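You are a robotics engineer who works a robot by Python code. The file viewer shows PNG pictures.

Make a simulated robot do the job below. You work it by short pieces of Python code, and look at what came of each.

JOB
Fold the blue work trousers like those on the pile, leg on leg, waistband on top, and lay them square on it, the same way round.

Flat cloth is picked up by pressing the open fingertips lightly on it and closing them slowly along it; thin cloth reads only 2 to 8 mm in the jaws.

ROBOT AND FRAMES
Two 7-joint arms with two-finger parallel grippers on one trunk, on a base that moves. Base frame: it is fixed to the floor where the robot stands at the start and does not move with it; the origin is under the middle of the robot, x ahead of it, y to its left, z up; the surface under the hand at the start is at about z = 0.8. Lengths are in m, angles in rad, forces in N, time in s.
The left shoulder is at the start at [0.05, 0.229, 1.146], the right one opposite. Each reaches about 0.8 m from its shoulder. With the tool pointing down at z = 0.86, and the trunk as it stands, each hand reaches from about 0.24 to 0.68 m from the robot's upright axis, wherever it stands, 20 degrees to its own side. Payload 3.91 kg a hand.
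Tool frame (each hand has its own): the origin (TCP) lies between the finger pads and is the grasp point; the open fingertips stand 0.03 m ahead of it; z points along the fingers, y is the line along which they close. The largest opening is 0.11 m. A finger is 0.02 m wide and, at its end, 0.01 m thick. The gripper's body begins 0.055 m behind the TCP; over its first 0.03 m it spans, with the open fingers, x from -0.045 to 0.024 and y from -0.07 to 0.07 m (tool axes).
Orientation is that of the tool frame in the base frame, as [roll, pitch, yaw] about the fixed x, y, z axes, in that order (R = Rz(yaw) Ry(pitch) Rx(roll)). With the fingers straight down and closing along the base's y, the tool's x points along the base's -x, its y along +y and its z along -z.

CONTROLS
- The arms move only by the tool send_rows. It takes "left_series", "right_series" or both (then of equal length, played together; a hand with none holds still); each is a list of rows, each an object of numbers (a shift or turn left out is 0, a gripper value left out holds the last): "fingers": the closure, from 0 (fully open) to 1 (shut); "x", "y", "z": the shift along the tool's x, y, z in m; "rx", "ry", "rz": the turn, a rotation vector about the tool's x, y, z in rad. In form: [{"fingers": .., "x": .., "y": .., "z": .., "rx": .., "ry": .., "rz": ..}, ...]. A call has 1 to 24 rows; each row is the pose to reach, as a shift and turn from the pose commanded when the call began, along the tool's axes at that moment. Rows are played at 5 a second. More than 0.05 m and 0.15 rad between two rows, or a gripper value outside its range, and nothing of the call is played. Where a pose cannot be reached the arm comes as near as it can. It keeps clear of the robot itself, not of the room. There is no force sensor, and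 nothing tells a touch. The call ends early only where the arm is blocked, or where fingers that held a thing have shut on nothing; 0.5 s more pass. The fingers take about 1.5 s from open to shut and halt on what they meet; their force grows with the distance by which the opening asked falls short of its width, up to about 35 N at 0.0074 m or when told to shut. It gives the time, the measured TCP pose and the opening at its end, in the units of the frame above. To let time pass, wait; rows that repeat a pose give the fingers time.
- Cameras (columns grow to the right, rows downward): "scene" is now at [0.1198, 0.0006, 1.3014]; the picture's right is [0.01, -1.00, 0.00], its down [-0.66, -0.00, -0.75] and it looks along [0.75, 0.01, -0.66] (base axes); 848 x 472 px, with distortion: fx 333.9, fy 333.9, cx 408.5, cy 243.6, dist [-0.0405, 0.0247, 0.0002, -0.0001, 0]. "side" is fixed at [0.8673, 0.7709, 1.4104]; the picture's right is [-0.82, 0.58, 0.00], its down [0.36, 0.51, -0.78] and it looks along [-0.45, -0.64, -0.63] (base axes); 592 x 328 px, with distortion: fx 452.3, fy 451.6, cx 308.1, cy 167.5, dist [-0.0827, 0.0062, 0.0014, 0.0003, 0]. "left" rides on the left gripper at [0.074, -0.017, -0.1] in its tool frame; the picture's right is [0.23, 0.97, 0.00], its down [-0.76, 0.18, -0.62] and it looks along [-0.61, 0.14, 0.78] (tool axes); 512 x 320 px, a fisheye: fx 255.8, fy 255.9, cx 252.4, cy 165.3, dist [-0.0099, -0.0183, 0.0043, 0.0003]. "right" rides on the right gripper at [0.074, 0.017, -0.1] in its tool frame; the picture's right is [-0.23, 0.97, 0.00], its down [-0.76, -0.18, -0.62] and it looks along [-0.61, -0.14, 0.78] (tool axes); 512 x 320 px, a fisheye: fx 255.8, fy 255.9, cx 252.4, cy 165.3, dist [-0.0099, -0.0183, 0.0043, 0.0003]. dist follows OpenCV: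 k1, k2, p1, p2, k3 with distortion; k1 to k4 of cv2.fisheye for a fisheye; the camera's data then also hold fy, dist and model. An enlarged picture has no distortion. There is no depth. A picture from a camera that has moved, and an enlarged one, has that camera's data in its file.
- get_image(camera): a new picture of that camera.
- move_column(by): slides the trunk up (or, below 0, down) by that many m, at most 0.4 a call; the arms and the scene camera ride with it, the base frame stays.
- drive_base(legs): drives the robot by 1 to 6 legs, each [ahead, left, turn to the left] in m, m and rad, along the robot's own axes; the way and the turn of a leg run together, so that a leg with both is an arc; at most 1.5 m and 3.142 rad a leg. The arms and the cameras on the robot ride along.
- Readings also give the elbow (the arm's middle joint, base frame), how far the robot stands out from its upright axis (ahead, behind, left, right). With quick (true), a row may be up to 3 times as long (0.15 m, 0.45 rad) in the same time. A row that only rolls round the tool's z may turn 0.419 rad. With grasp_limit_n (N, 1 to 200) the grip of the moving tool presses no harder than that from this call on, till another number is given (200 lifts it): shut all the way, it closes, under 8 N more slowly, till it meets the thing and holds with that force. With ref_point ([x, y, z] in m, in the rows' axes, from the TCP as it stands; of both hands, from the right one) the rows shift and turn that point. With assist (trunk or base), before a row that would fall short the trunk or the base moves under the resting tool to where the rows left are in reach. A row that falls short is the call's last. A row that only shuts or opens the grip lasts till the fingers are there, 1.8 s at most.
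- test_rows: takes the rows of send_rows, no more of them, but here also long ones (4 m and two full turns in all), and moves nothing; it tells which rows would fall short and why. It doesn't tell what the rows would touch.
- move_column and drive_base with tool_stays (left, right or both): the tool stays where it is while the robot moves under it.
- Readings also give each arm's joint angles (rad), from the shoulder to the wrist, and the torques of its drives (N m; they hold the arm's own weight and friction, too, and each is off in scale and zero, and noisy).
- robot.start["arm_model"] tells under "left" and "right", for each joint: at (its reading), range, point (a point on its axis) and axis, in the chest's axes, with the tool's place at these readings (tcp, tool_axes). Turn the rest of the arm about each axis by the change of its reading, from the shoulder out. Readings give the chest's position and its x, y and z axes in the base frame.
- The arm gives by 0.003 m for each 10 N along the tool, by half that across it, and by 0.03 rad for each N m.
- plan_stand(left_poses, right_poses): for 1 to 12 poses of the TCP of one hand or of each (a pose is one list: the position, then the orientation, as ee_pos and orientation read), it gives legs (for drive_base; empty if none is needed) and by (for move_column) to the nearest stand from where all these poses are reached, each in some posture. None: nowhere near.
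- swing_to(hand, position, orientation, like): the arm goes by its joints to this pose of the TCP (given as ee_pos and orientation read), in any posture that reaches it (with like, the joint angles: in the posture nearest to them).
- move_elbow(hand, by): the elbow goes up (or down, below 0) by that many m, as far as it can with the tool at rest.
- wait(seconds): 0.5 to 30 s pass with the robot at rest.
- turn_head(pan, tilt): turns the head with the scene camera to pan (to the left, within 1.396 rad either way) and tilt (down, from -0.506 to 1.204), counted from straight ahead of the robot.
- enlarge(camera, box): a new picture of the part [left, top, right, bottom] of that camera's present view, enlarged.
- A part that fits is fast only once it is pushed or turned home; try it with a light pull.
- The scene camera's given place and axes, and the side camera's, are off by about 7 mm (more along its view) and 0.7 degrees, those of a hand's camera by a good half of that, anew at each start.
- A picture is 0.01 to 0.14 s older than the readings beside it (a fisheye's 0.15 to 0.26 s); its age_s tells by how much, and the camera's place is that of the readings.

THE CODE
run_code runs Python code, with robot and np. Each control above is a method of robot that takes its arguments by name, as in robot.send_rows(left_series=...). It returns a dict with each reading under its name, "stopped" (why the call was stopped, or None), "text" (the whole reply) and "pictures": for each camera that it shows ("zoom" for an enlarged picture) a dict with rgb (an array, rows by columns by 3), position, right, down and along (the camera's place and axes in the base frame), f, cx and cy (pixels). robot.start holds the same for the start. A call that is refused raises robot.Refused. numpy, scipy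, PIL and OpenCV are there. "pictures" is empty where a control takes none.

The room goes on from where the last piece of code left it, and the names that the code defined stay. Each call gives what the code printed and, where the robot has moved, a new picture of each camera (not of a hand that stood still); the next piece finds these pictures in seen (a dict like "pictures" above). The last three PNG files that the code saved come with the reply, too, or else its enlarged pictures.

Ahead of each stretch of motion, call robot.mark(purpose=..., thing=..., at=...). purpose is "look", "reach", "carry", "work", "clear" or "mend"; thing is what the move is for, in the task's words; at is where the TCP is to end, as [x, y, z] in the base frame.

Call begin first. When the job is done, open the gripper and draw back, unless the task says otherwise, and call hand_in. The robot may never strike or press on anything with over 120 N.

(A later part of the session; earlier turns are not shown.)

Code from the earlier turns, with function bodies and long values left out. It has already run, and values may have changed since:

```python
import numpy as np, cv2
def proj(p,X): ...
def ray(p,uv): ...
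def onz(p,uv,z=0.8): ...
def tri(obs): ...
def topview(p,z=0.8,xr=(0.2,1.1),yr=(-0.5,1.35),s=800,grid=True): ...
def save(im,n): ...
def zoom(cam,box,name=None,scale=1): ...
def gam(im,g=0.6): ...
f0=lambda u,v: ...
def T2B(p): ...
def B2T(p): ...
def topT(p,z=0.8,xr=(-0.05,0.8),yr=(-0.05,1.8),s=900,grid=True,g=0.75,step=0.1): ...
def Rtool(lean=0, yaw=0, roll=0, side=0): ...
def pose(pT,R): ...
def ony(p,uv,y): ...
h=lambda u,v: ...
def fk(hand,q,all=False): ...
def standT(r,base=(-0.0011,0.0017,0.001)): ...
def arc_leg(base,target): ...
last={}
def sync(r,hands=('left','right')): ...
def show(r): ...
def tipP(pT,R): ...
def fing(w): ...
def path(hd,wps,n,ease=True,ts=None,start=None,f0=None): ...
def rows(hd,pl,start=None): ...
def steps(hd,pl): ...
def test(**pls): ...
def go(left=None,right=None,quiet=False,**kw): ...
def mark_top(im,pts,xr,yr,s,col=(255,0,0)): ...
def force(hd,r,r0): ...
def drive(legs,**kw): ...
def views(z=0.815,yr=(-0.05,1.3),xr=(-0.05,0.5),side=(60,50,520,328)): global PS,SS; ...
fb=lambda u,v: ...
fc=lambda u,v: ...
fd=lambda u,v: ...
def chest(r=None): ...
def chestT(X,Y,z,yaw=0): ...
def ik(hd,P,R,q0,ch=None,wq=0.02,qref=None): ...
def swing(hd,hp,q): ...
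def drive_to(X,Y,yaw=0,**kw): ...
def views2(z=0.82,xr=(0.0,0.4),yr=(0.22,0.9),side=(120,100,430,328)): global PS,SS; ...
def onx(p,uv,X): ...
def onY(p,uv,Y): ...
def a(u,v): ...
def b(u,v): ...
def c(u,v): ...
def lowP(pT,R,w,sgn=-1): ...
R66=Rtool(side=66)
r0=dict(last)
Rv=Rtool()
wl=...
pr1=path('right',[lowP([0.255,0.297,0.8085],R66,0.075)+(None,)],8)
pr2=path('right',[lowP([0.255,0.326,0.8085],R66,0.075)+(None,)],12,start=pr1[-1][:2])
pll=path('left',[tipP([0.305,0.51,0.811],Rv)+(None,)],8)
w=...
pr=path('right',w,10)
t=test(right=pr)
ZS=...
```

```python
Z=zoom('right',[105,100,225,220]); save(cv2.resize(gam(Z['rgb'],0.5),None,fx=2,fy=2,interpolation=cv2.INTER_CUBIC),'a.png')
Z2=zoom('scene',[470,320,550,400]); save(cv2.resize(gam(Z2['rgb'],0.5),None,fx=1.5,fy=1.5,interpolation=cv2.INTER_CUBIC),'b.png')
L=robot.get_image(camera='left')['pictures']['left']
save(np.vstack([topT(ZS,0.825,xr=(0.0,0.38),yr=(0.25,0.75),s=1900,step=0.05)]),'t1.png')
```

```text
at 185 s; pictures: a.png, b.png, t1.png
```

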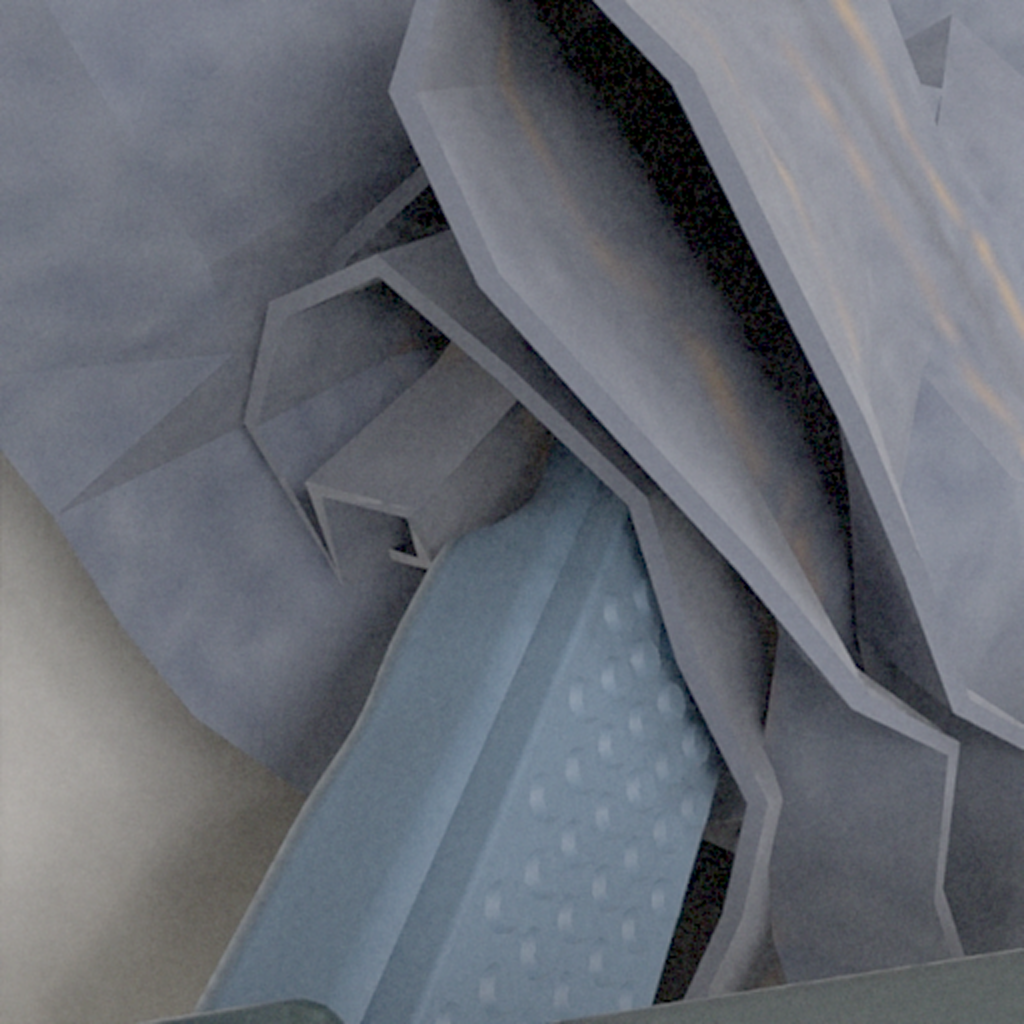

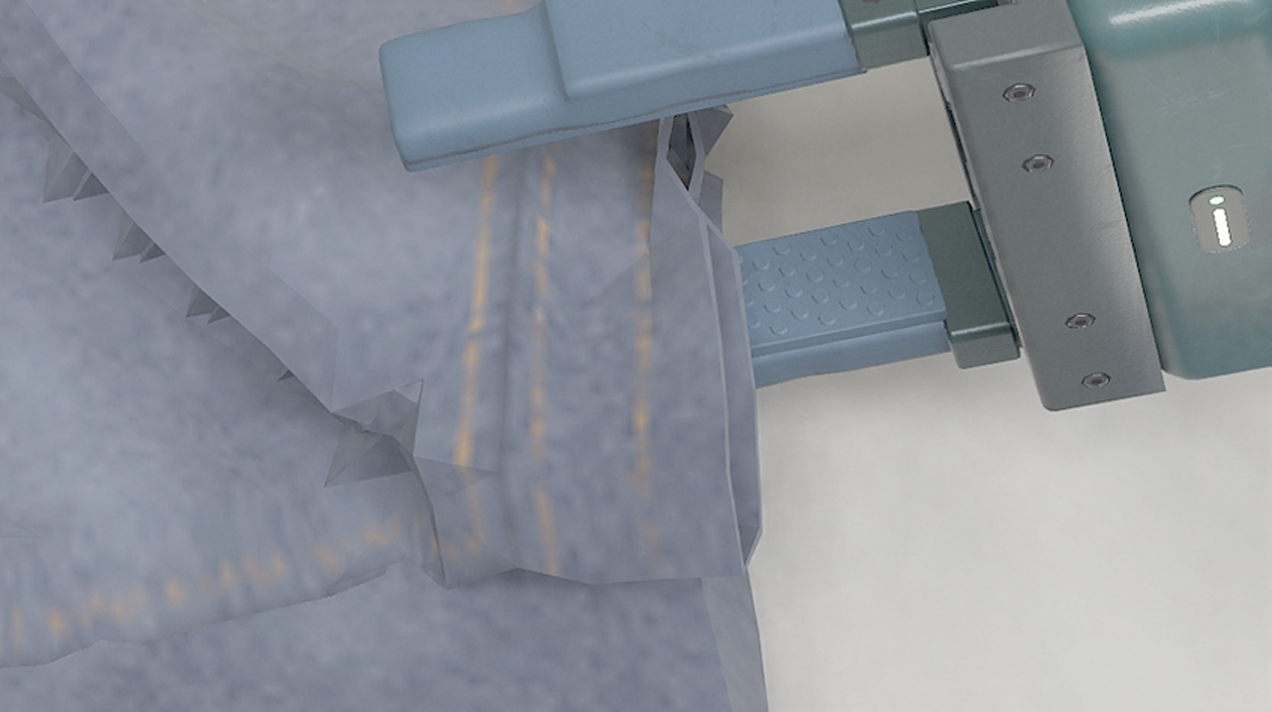

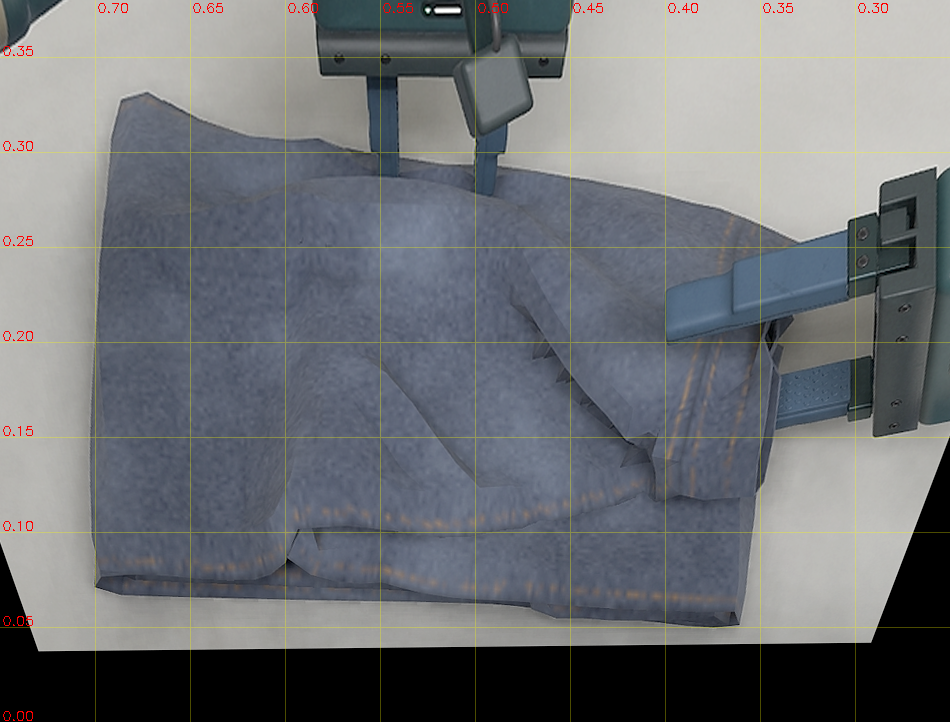

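```python
pl=[]
for i,wd in enumerate(np.linspace(0.075,0.008,8)[1:]):
    u=(i+1)/7
    hp=lowP([0.16,0.383-0.003*u,0.838+0.012*u],R66,wd); pl.append(hp+(fing(wd) if i<6 else 1.0,))
pl.append(pl[-1])
pl2=path('right',[tipP([0.185,0.385,0.895],Rtool(side=60))+(1.0,)],6,start=pl[-1][:2],f0=1.0)
t=test(right=pl+pl2)
if 'every row' in t['text']:
    robot.mark(purpose='mend',thing='tucked-under waist corner of the blue work trousers',at=list(map(float,pl2[-1][0])))
    r=go(right=pl+pl2)
    Z=zoom('right',[100,0,330,230]); save(cv2.resize(gam(Z['rgb'],0.55),None,fx=2,fy=2,interpolation=cv2.INTER_CUBIC),'a.png')
    ZS=zoom('scene',[280,260,560,440]); save(cv2.resize(gam(ZS['rgb'],0.6),None,fx=1.6,fy=1.6,interpolation=cv2.INTER_CUBIC),'b.png')
```

```text
{'right': (np.float64(0.0108), 0.022)}
every row is in reach
t 188.4 stopped None base T [-0.239  0.524] 0.73 chest z 1.1671
  left tcp [0.3049 0.5093 0.843 ] tip [0.305  0.5095 0.813 ] w 0.0403 elbow [0.104 0.728 1.078] q [1.274, -0.026, -1.503, 0.871, 1.29, -1.438, 0.897] tau [13.57, -1.51, 3.61, 1.1, -0.07, 0.08, 0.0]
  right tcp [0.1841 0.3585 0.9097] tip [0.184  0.3845 0.8947] w 0.008 elbow [-0.059  0.031  1.067] q [0.845, 1.089, -1.168, 1.765, 2.26, -0.918, 0.176] tau [10.12, 3.86, 7.14, 2.4, 0.77, 0.23, 0.04]
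  err right [-0.9 -0.5 -0.3] rot [-0.001  0.004  0.001]
at 189 s; pictures: scene, right, side, a.png, b.png
```

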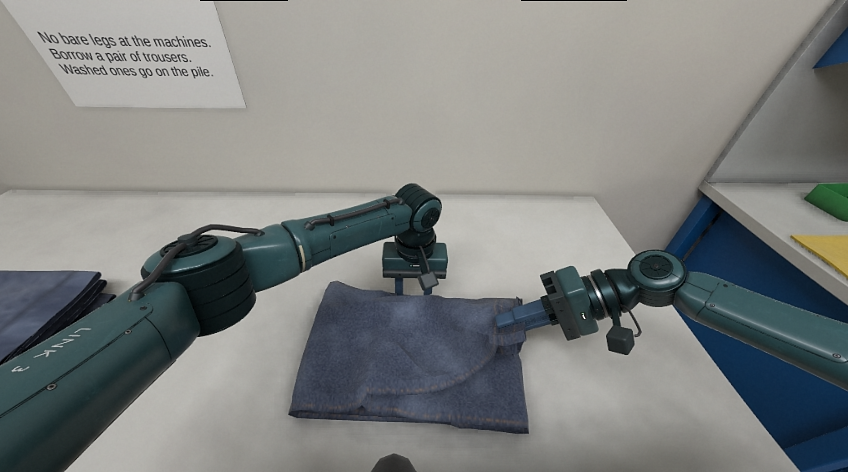

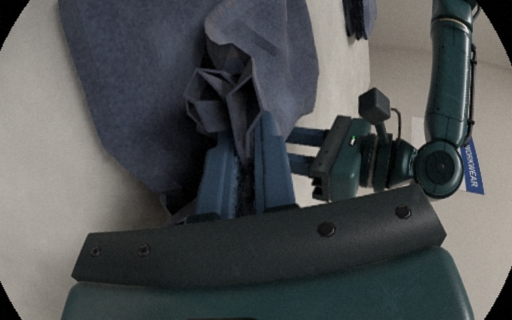

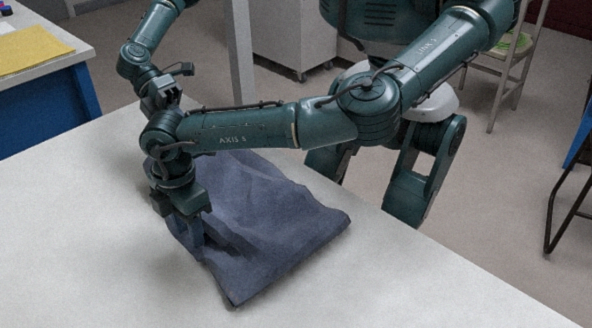

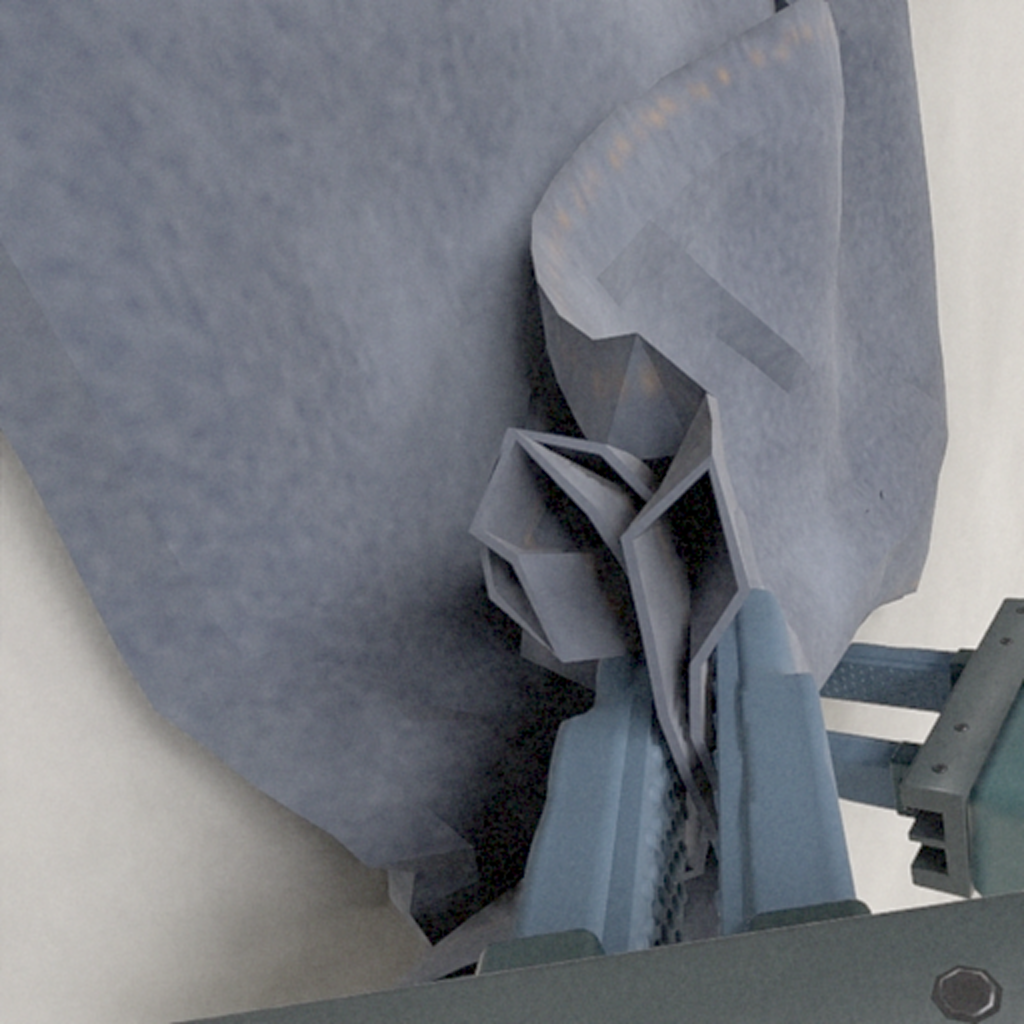

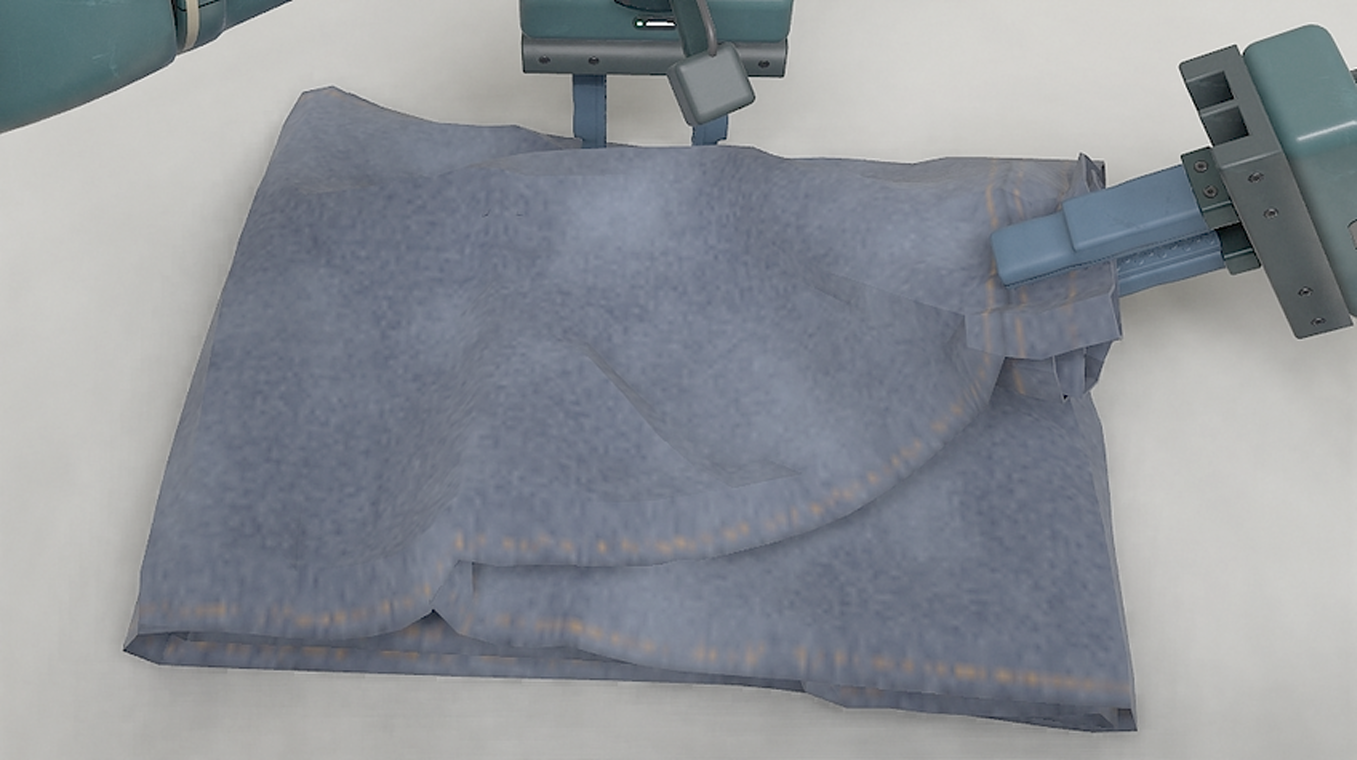

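```python
print('fold outline',[B2T(onz(Z,a(*v),0.81))[0].round(3) for v in [(0,430),(80,570),(155,710),(260,785),(370,865),(390,900),(430,945),(470,850)]])
print('far corner',[B2T(onz(Z,a(*v),0.81))[0].round(3) for v in [(410,980),(480,910),(525,885)]])
print('far edge scene',[B2T(onz(ZS,b(*v),0.83))[0].round(3) for v in [(1103,162),(950,158),(780,157)]])
for n,(u,v) in dict(curl_top=((512,432),(1064,398)),up_corner=((708,465),(1120,340))).items():
    X,e=tri([(Z,a(*u)[0]),(ZS,b(*v)[0])]);print(n,B2T(X).round(4),e)
print([onY(Z,a(*v),0.355) for v in [(512,432),(472,530),(490,595),(562,660),(625,540)]])
Zl=zoom('left',[0,0,300,200]); save(cv2.resize(gam(Zl['rgb'],0.55),None,fx=2,fy=2,interpolation=cv2.INTER_CUBIC),'a.png')
Zq=zoom('right',[60,100,260,260]); save(cv2.resize(gam(Zq['rgb'],0.45),None,fx=2,fy=2,interpolation=cv2.INTER_CUBIC),'b.png')
save(topT(ZS,0.825,xr=(0.0,0.38),yr=(0.25,0.75),s=1900,step=0.05),'t1.png')
```

```text
fold outline [array([0.124, 0.339, 0.81 ]), array([0.146, 0.336, 0.81 ]), array([0.172, 0.332, 0.81 ]), array([0.196, 0.339, 0.81 ]), array([0.229, 0.348, 0.81 ]), array([0.24 , 0.348, 0.81 ]), array([0.259, 0.35 , 0.81 ]), array([0.247, 0.373, 0.81 ])]
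far corner [array([0.262, 0.34 , 0.81 ]), array([0.264, 0.366, 0.81 ]), array([0.271, 0.382, 0.81 ])]
far edge scene [array([0.284, 0.315, 0.83 ]), array([0.285, 0.384, 0.83 ]), array([0.285, 0.461, 0.83 ])]
curl_top [0.1406 0.3747 0.8767] [array([-3.3, -3.4]), array([-0.7, -2.4])]
up_corner [0.1411 0.3641 0.9161] [array([ -8.4, -10.4]), array([-0.7, -5.9])]
[array([[0.135, 0.355, 0.898]]), array([[0.148, 0.355, 0.884]]), array([[0.158, 0.355, 0.882]]), array([[0.168, 0.355, 0.891]]), array([[0.149, 0.355, 0.91 ]])]
at 189 s; pictures: a.png, b.png, t1.png
```

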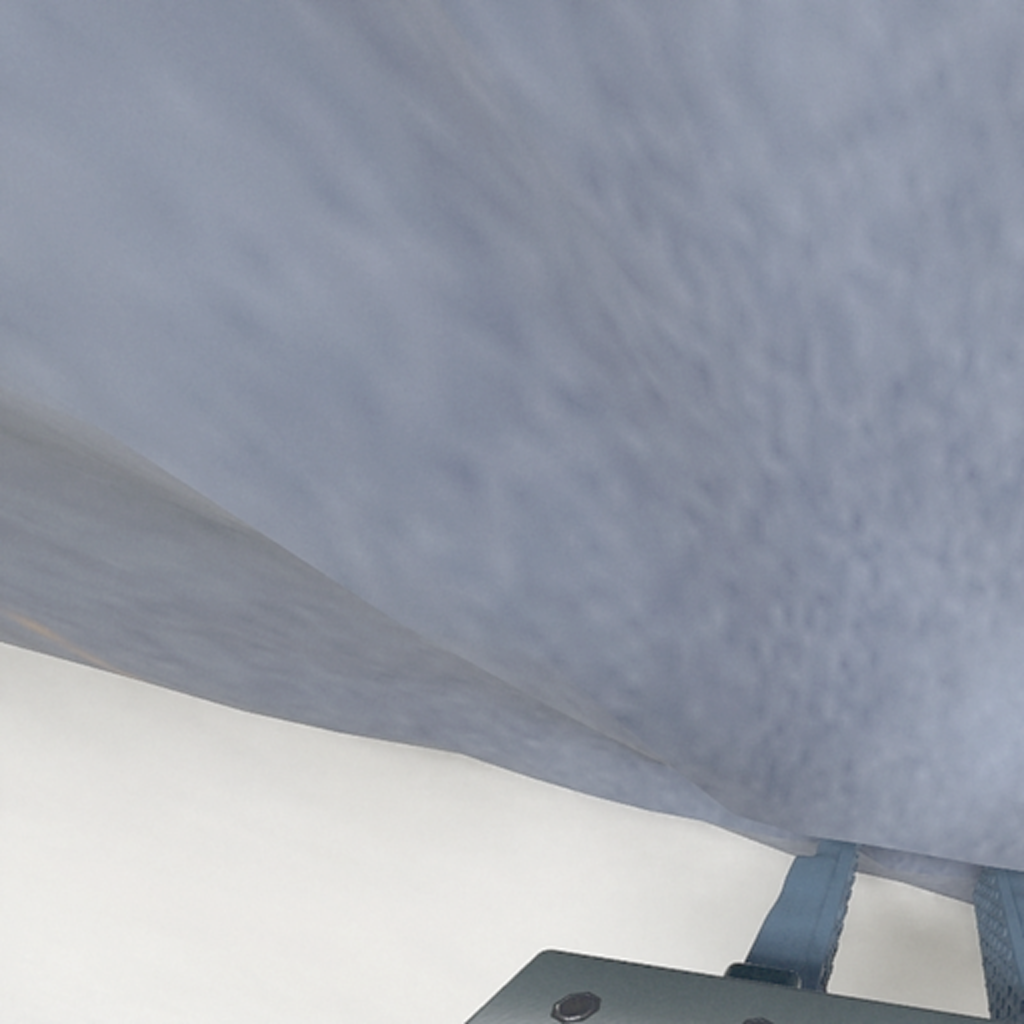

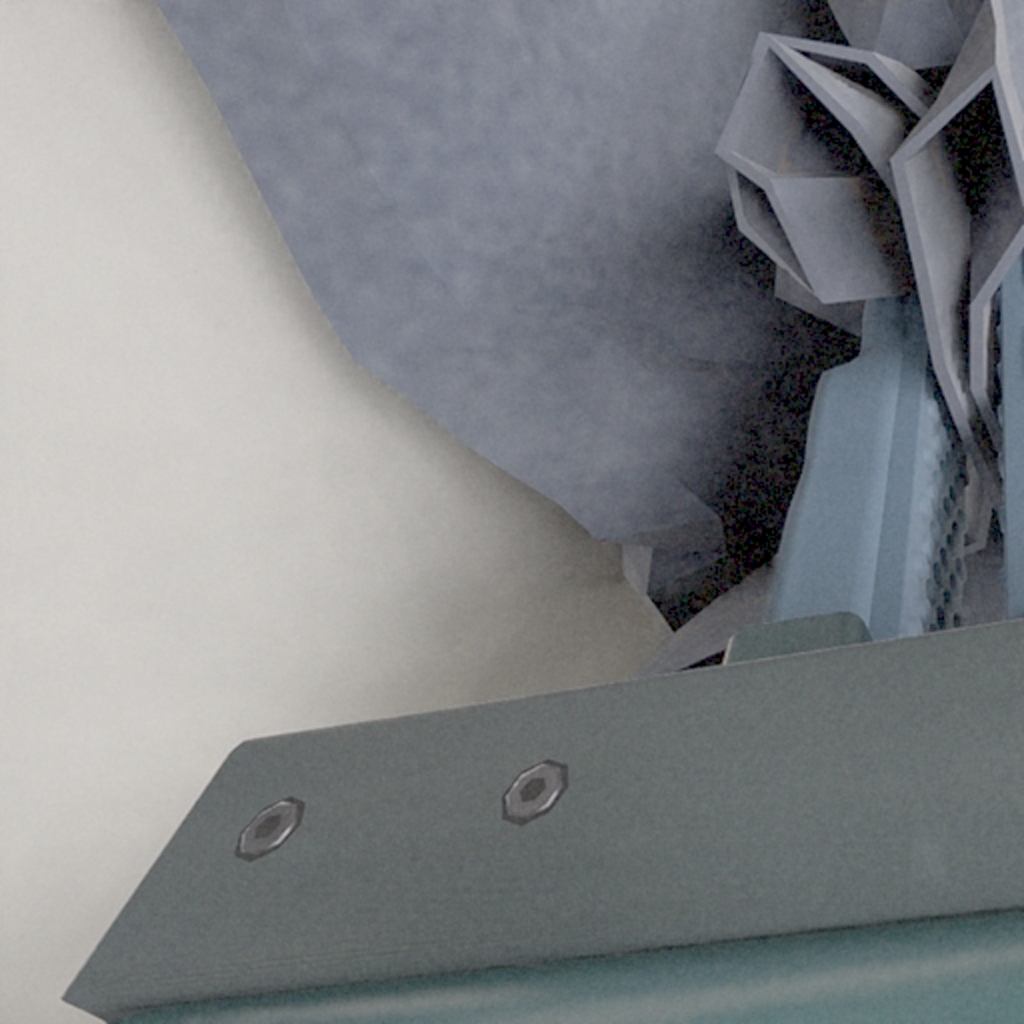

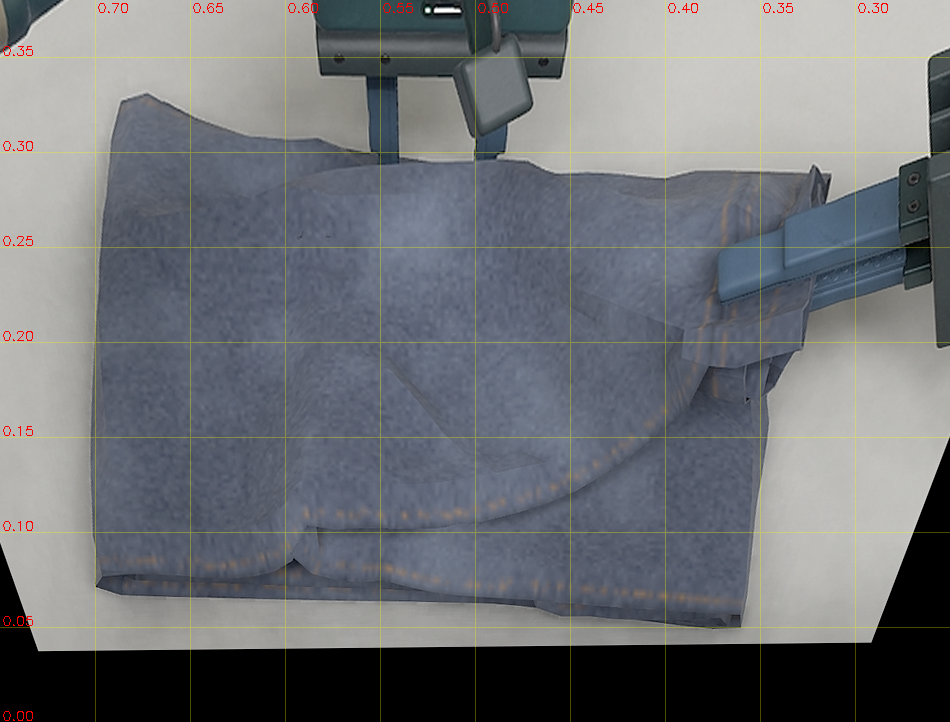

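```python
R63=Rtool(side=63)
w=[lowP([0.19,0.383,0.875],R63,0.03)+(fing(0.03),),lowP([0.215,0.378,0.86],R66,0.055)+(fing(0.055),)]
pr=path('right',w,8,f0=fing(0.008))
t=test(right=pr)
if 'every row' in t['text']:
    r=go(right=pr)
    Z=zoom('right',[100,0,330,230]); save(cv2.resize(gam(Z['rgb'],0.55),None,fx=2,fy=2,interpolation=cv2.INTER_CUBIC),'a.png')
    ZS=zoom('scene',[280,260,560,440]); save(cv2.resize(gam(ZS['rgb'],0.6),None,fx=1.6,fy=1.6,interpolation=cv2.INTER_CUBIC),'b.png')
    save(topT(ZS,0.825,xr=(0.0,0.38),yr=(0.25,0.75),s=1900,step=0.05),'t1.png')
```

```text
{'right': (np.float64(0.0068), 0.019)}
every row is in reach
t 191.2 stopped None base T [-0.239  0.524] 0.73 chest z 1.1671
  left tcp [0.3049 0.5093 0.843 ] tip [0.305  0.5095 0.813 ] w 0.0403 elbow [0.104 0.728 1.078] q [1.274, -0.026, -1.503, 0.871, 1.29, -1.438, 0.897] tau [13.41, -1.64, 3.5, 1.09, -0.02, 0.1, 0.0]
  right tcp [0.2151 0.3612 0.8974] tip [0.215  0.3885 0.8851] w 0.0554 elbow [-0.043  0.05   1.042] q [0.805, 0.976, -1.115, 1.573, 2.358, -0.993, 0.033] tau [11.7, 3.4, 6.94, 2.56, 0.88, 0.17, 0.05]
  err right [ 0.1 -0.6  0.1] rot [ 0.003  0.003 -0.001]
at 191 s; pictures: scene, right, side, a.png, b.png, t1.png
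```

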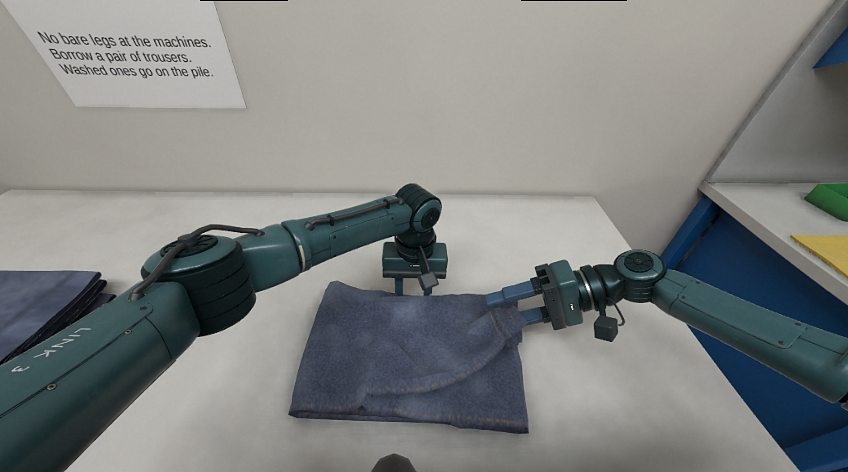

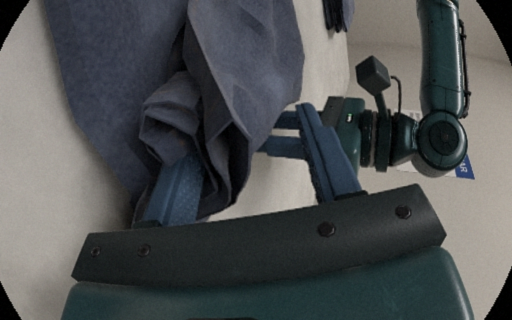

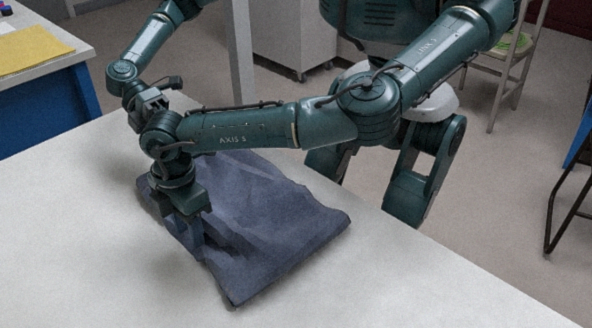

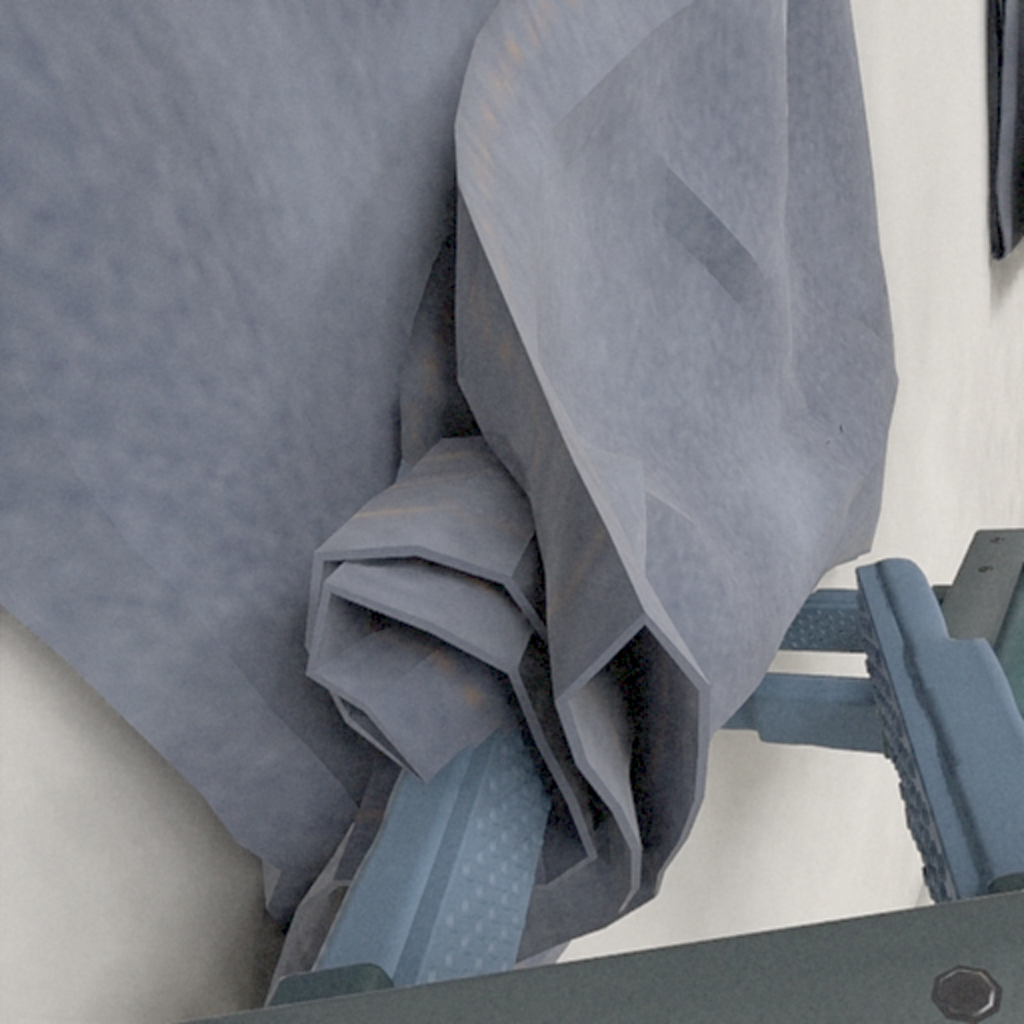

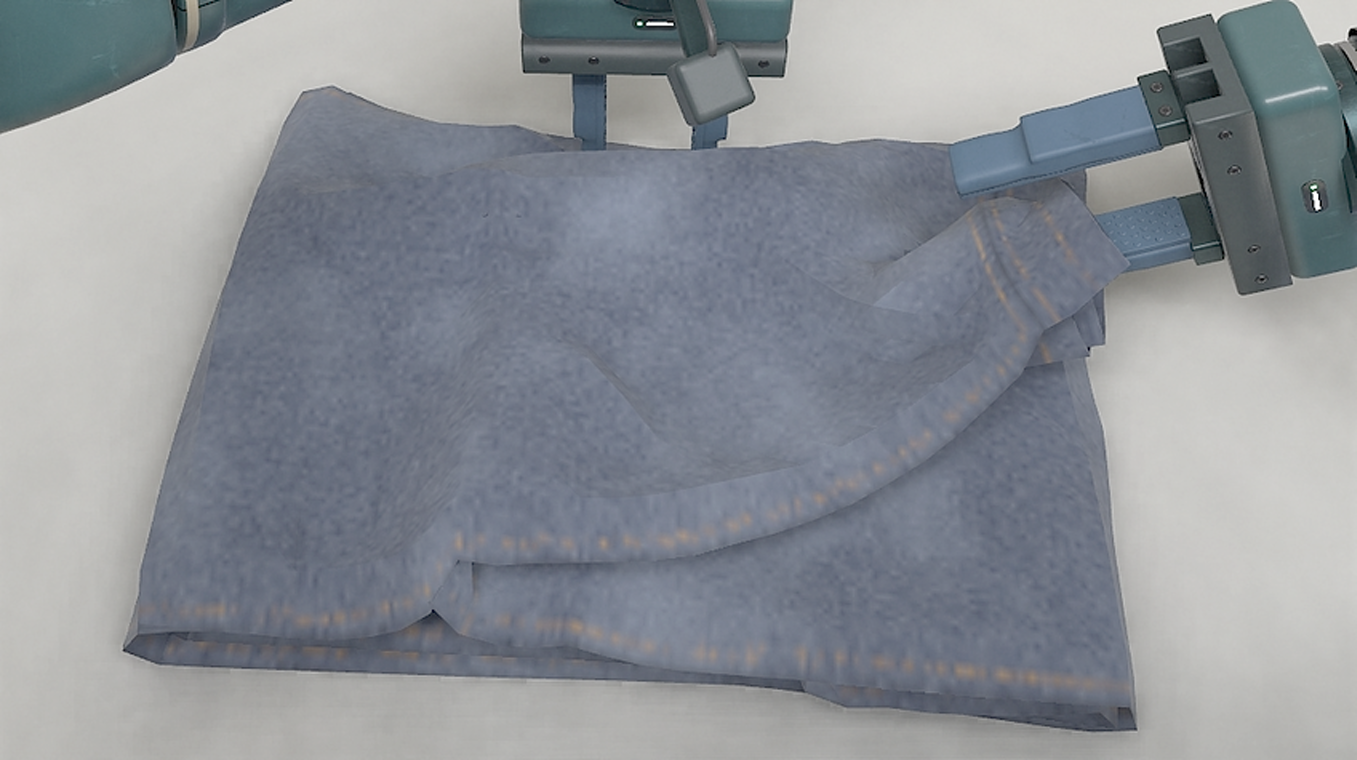

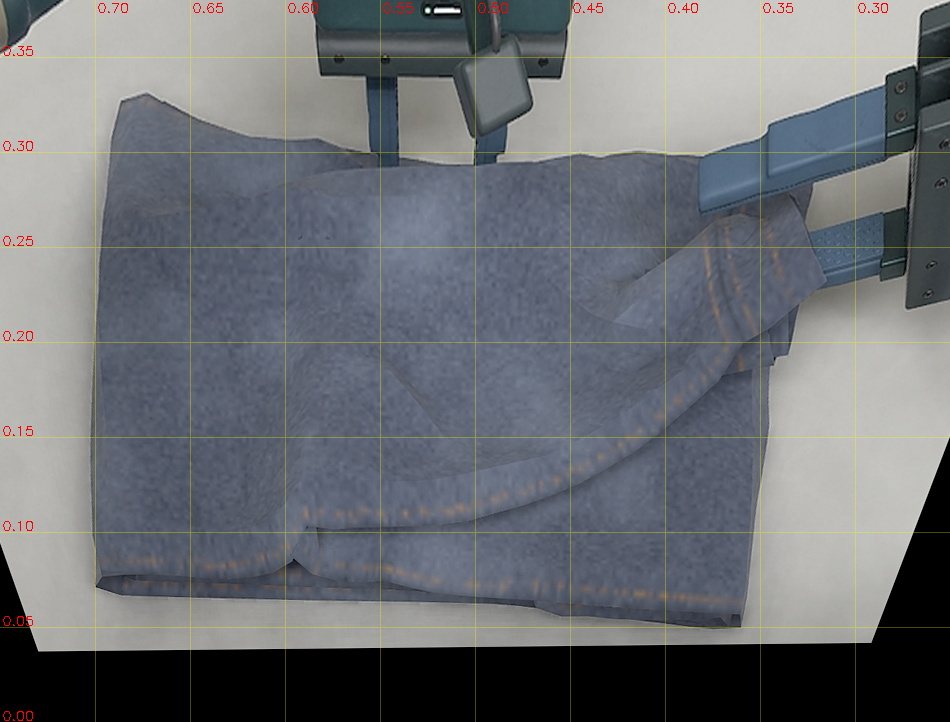

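```python
Rl=Rtool(side=-25)
wl=[tipP([0.308,0.495,0.85],Rtool(side=-8))+(fing(0.025),),tipP([0.297,0.43,0.852],Rtool(side=-22))+(fing(0.006),),tipP([0.292,0.415,0.810],Rl)+(fing(0.004),)]
pll=path('left',wl,14)
pr=path('right',[lowP([0.21,0.382,0.858],R66,0.022)+(fing(0.022),)],14)
t=test(left=pll,right=pr)
if 'every row' in t['text']:
    robot.mark(purpose='mend',thing='far edge of the waist part, pinned while the corner is turned out',at=list(map(float,pll[-1][0])))
    r=go(left=pll,right=pr)
    Z=zoom('right',[100,0,330,230]); save(cv2.resize(gam(Z['rgb'],0.55),None,fx=2,fy=2,interpolation=cv2.INTER_CUBIC),'a.png')
    ZS=zoom('scene',[280,260,560,440]); save(cv2.resize(gam(ZS['rgb'],0.6),None,fx=1.6,fy=1.6,interpolation=cv2.INTER_CUBIC),'b.png')
```

```text
{'left': (np.float64(0.0143), 0.048), 'right': (np.float64(0.0017), 0.0)}
every row is in reach
t 194.7 stopped None base T [-0.239  0.524] 0.73 chest z 1.1673
  left tcp [0.2932 0.4279 0.8419] tip [0.2932 0.4153 0.8147] w 0.0046 elbow [0.092 0.728 1.045] q [1.15, -0.028, -1.335, 0.906, 1.386, -1.168, 0.817] tau [10.79, -2.63, 2.01, 1.71, 0.03, 0.19, 0.02]
  right tcp [0.2085 0.3591 0.8807] tip [0.2086 0.3865 0.8685] w 0.0225 elbow [-0.049  0.05   1.036] q [0.757, 0.974, -1.108, 1.562, 2.365, -0.977, -0.014] tau [10.66, 4.76, 6.67, 2.83, 0.85, 0.07, 0.04]
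  err left [1.2 0.3 4.7] rot [-0.002  0.001  0.001]
  err right [-1.5  0.   0.4] rot [-0.002 -0.003  0.001]
at 195 s; pictures: scene, right, left, side, a.png, b.png
```

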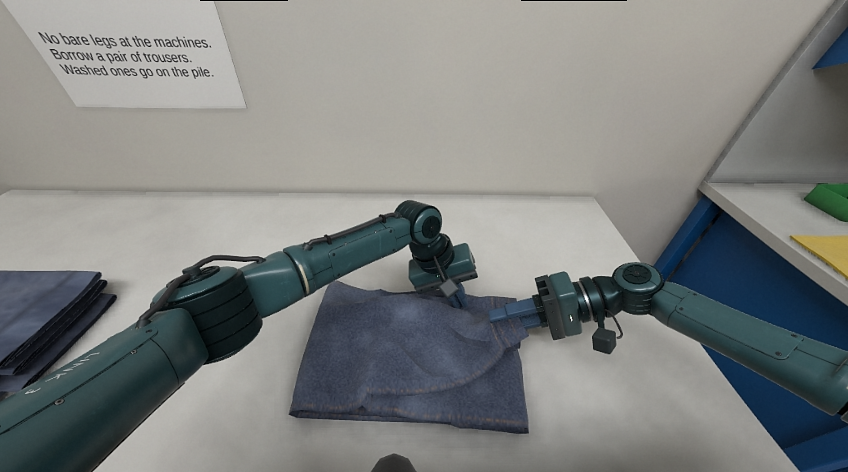

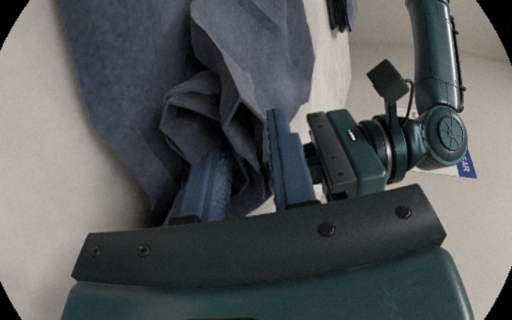

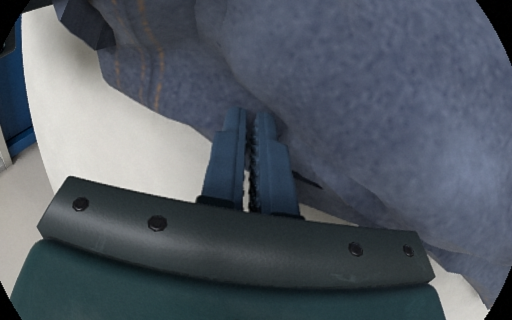

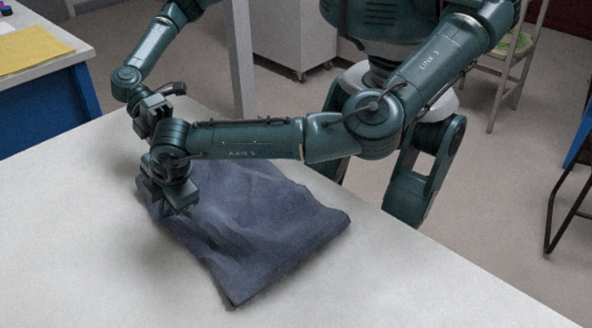

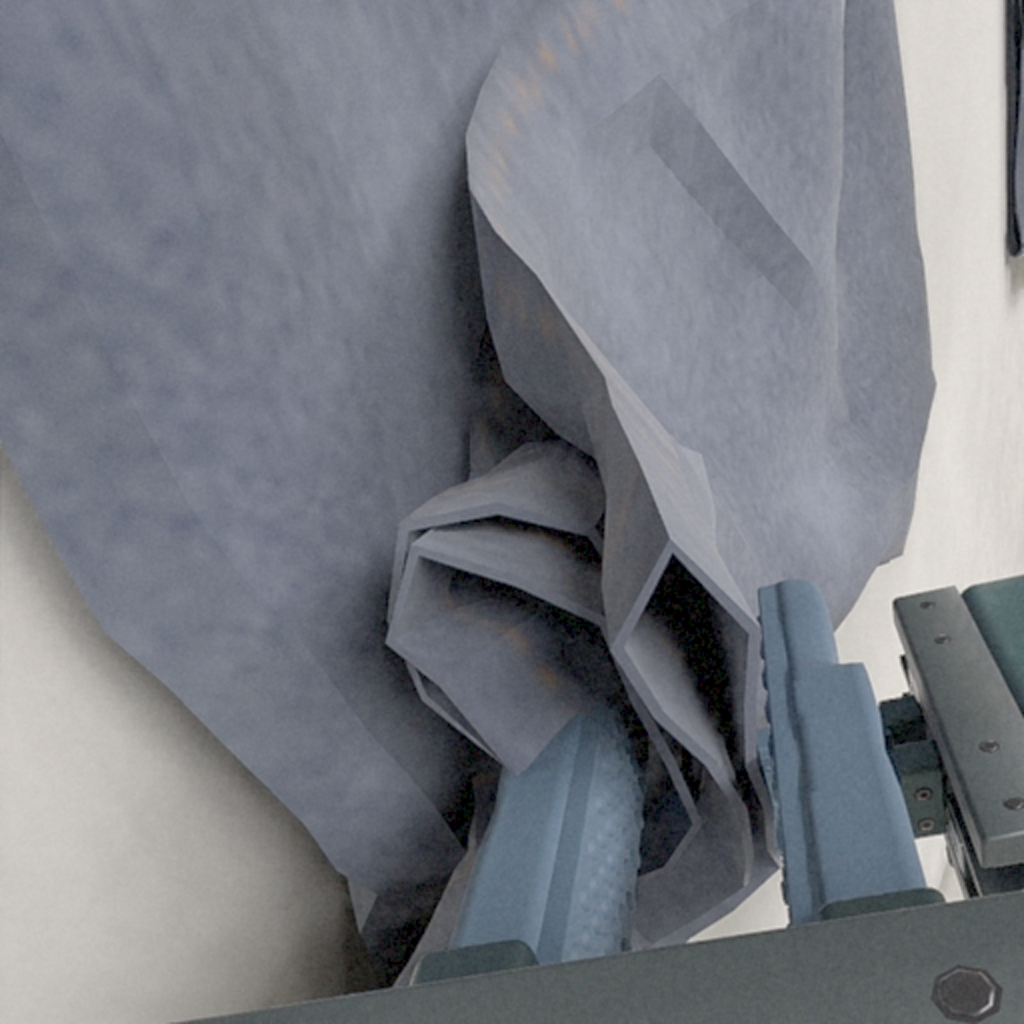

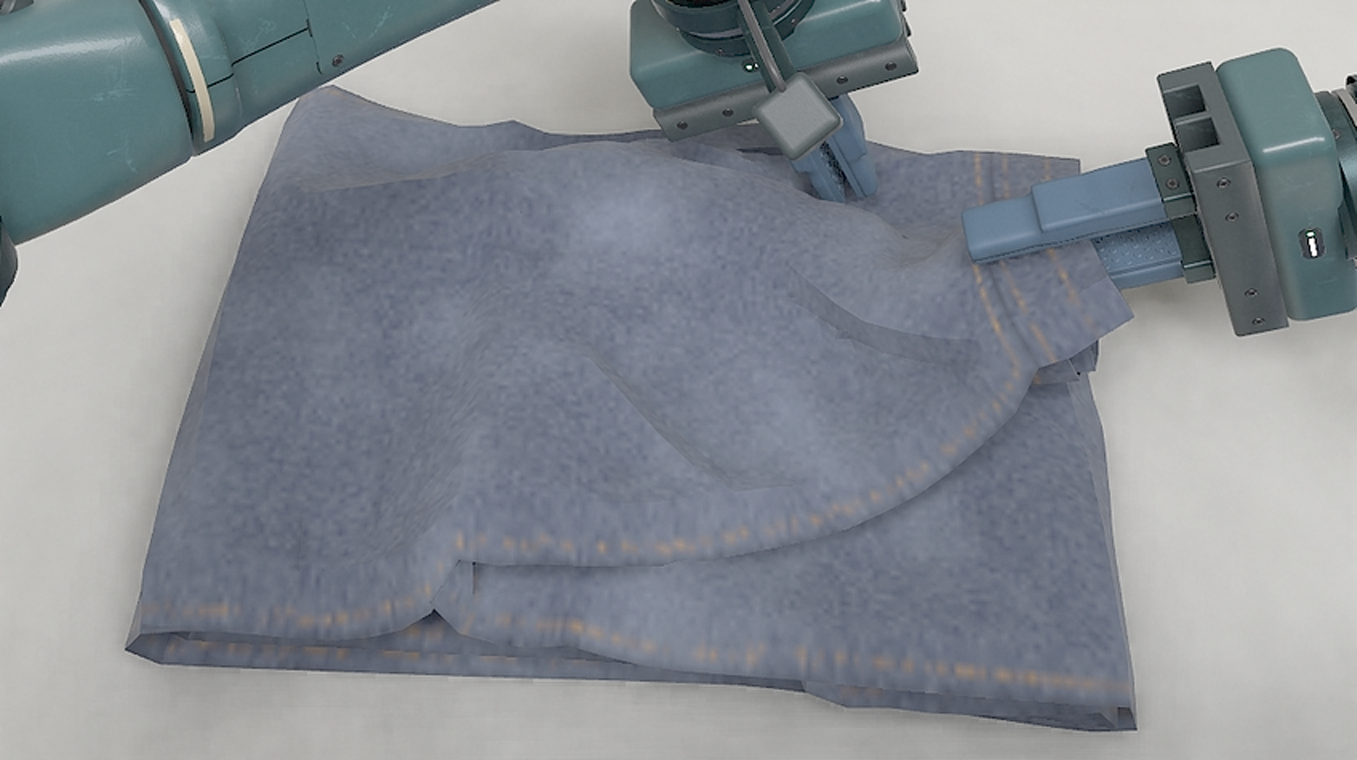

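```python
pr=path('right',[lowP([0.155,0.382,0.856],R66,0.022)+(None,)],8)
t=test(right=pr)
if 'every row' in t['text']:
    robot.mark(purpose='mend',thing='tucked-under waist corner of the blue work trousers',at=list(map(float,pr[-1][0])))
    r=go(right=pr)
    Z=zoom('right',[100,20,330,250]); save(cv2.resize(gam(Z['rgb'],0.55),None,fx=2,fy=2,interpolation=cv2.INTER_CUBIC),'a.png')
    ZS=zoom('scene',[280,260,560,440]); save(cv2.resize(gam(ZS['rgb'],0.6),None,fx=1.6,fy=1.6,interpolation=cv2.INTER_CUBIC),'b.png')
```

```text
{'right': (np.float64(0.0089), 0.0)}
every row is in reach
t 196.9 stopped None base T [-0.239  0.524] 0.73 chest z 1.167
  left tcp [0.293  0.428  0.8419] tip [0.293  0.4153 0.8147] w 0.0046 elbow [0.092 0.73  1.045] q [1.15, -0.024, -1.335, 0.911, 1.384, -1.166, 0.82] tau [9.85, -2.43, 1.85, 1.94, 0.05, 0.03, 0.0]
  right tcp [0.1539 0.3592 0.8789] tip [0.1541 0.3867 0.8667] w 0.0225 elbow [-0.082  0.026  1.053] q [0.674, 1.114, -1.136, 1.777, 2.396, -0.855, -0.044] tau [9.28, 4.62, 5.99, 2.36, 0.73, -0.19, 0.04]
  err right [-1.1  0.2  0.6] rot [-0.002 -0.005  0.   ]
at 197 s; pictures: scene, right, side, a.png, b.png
```

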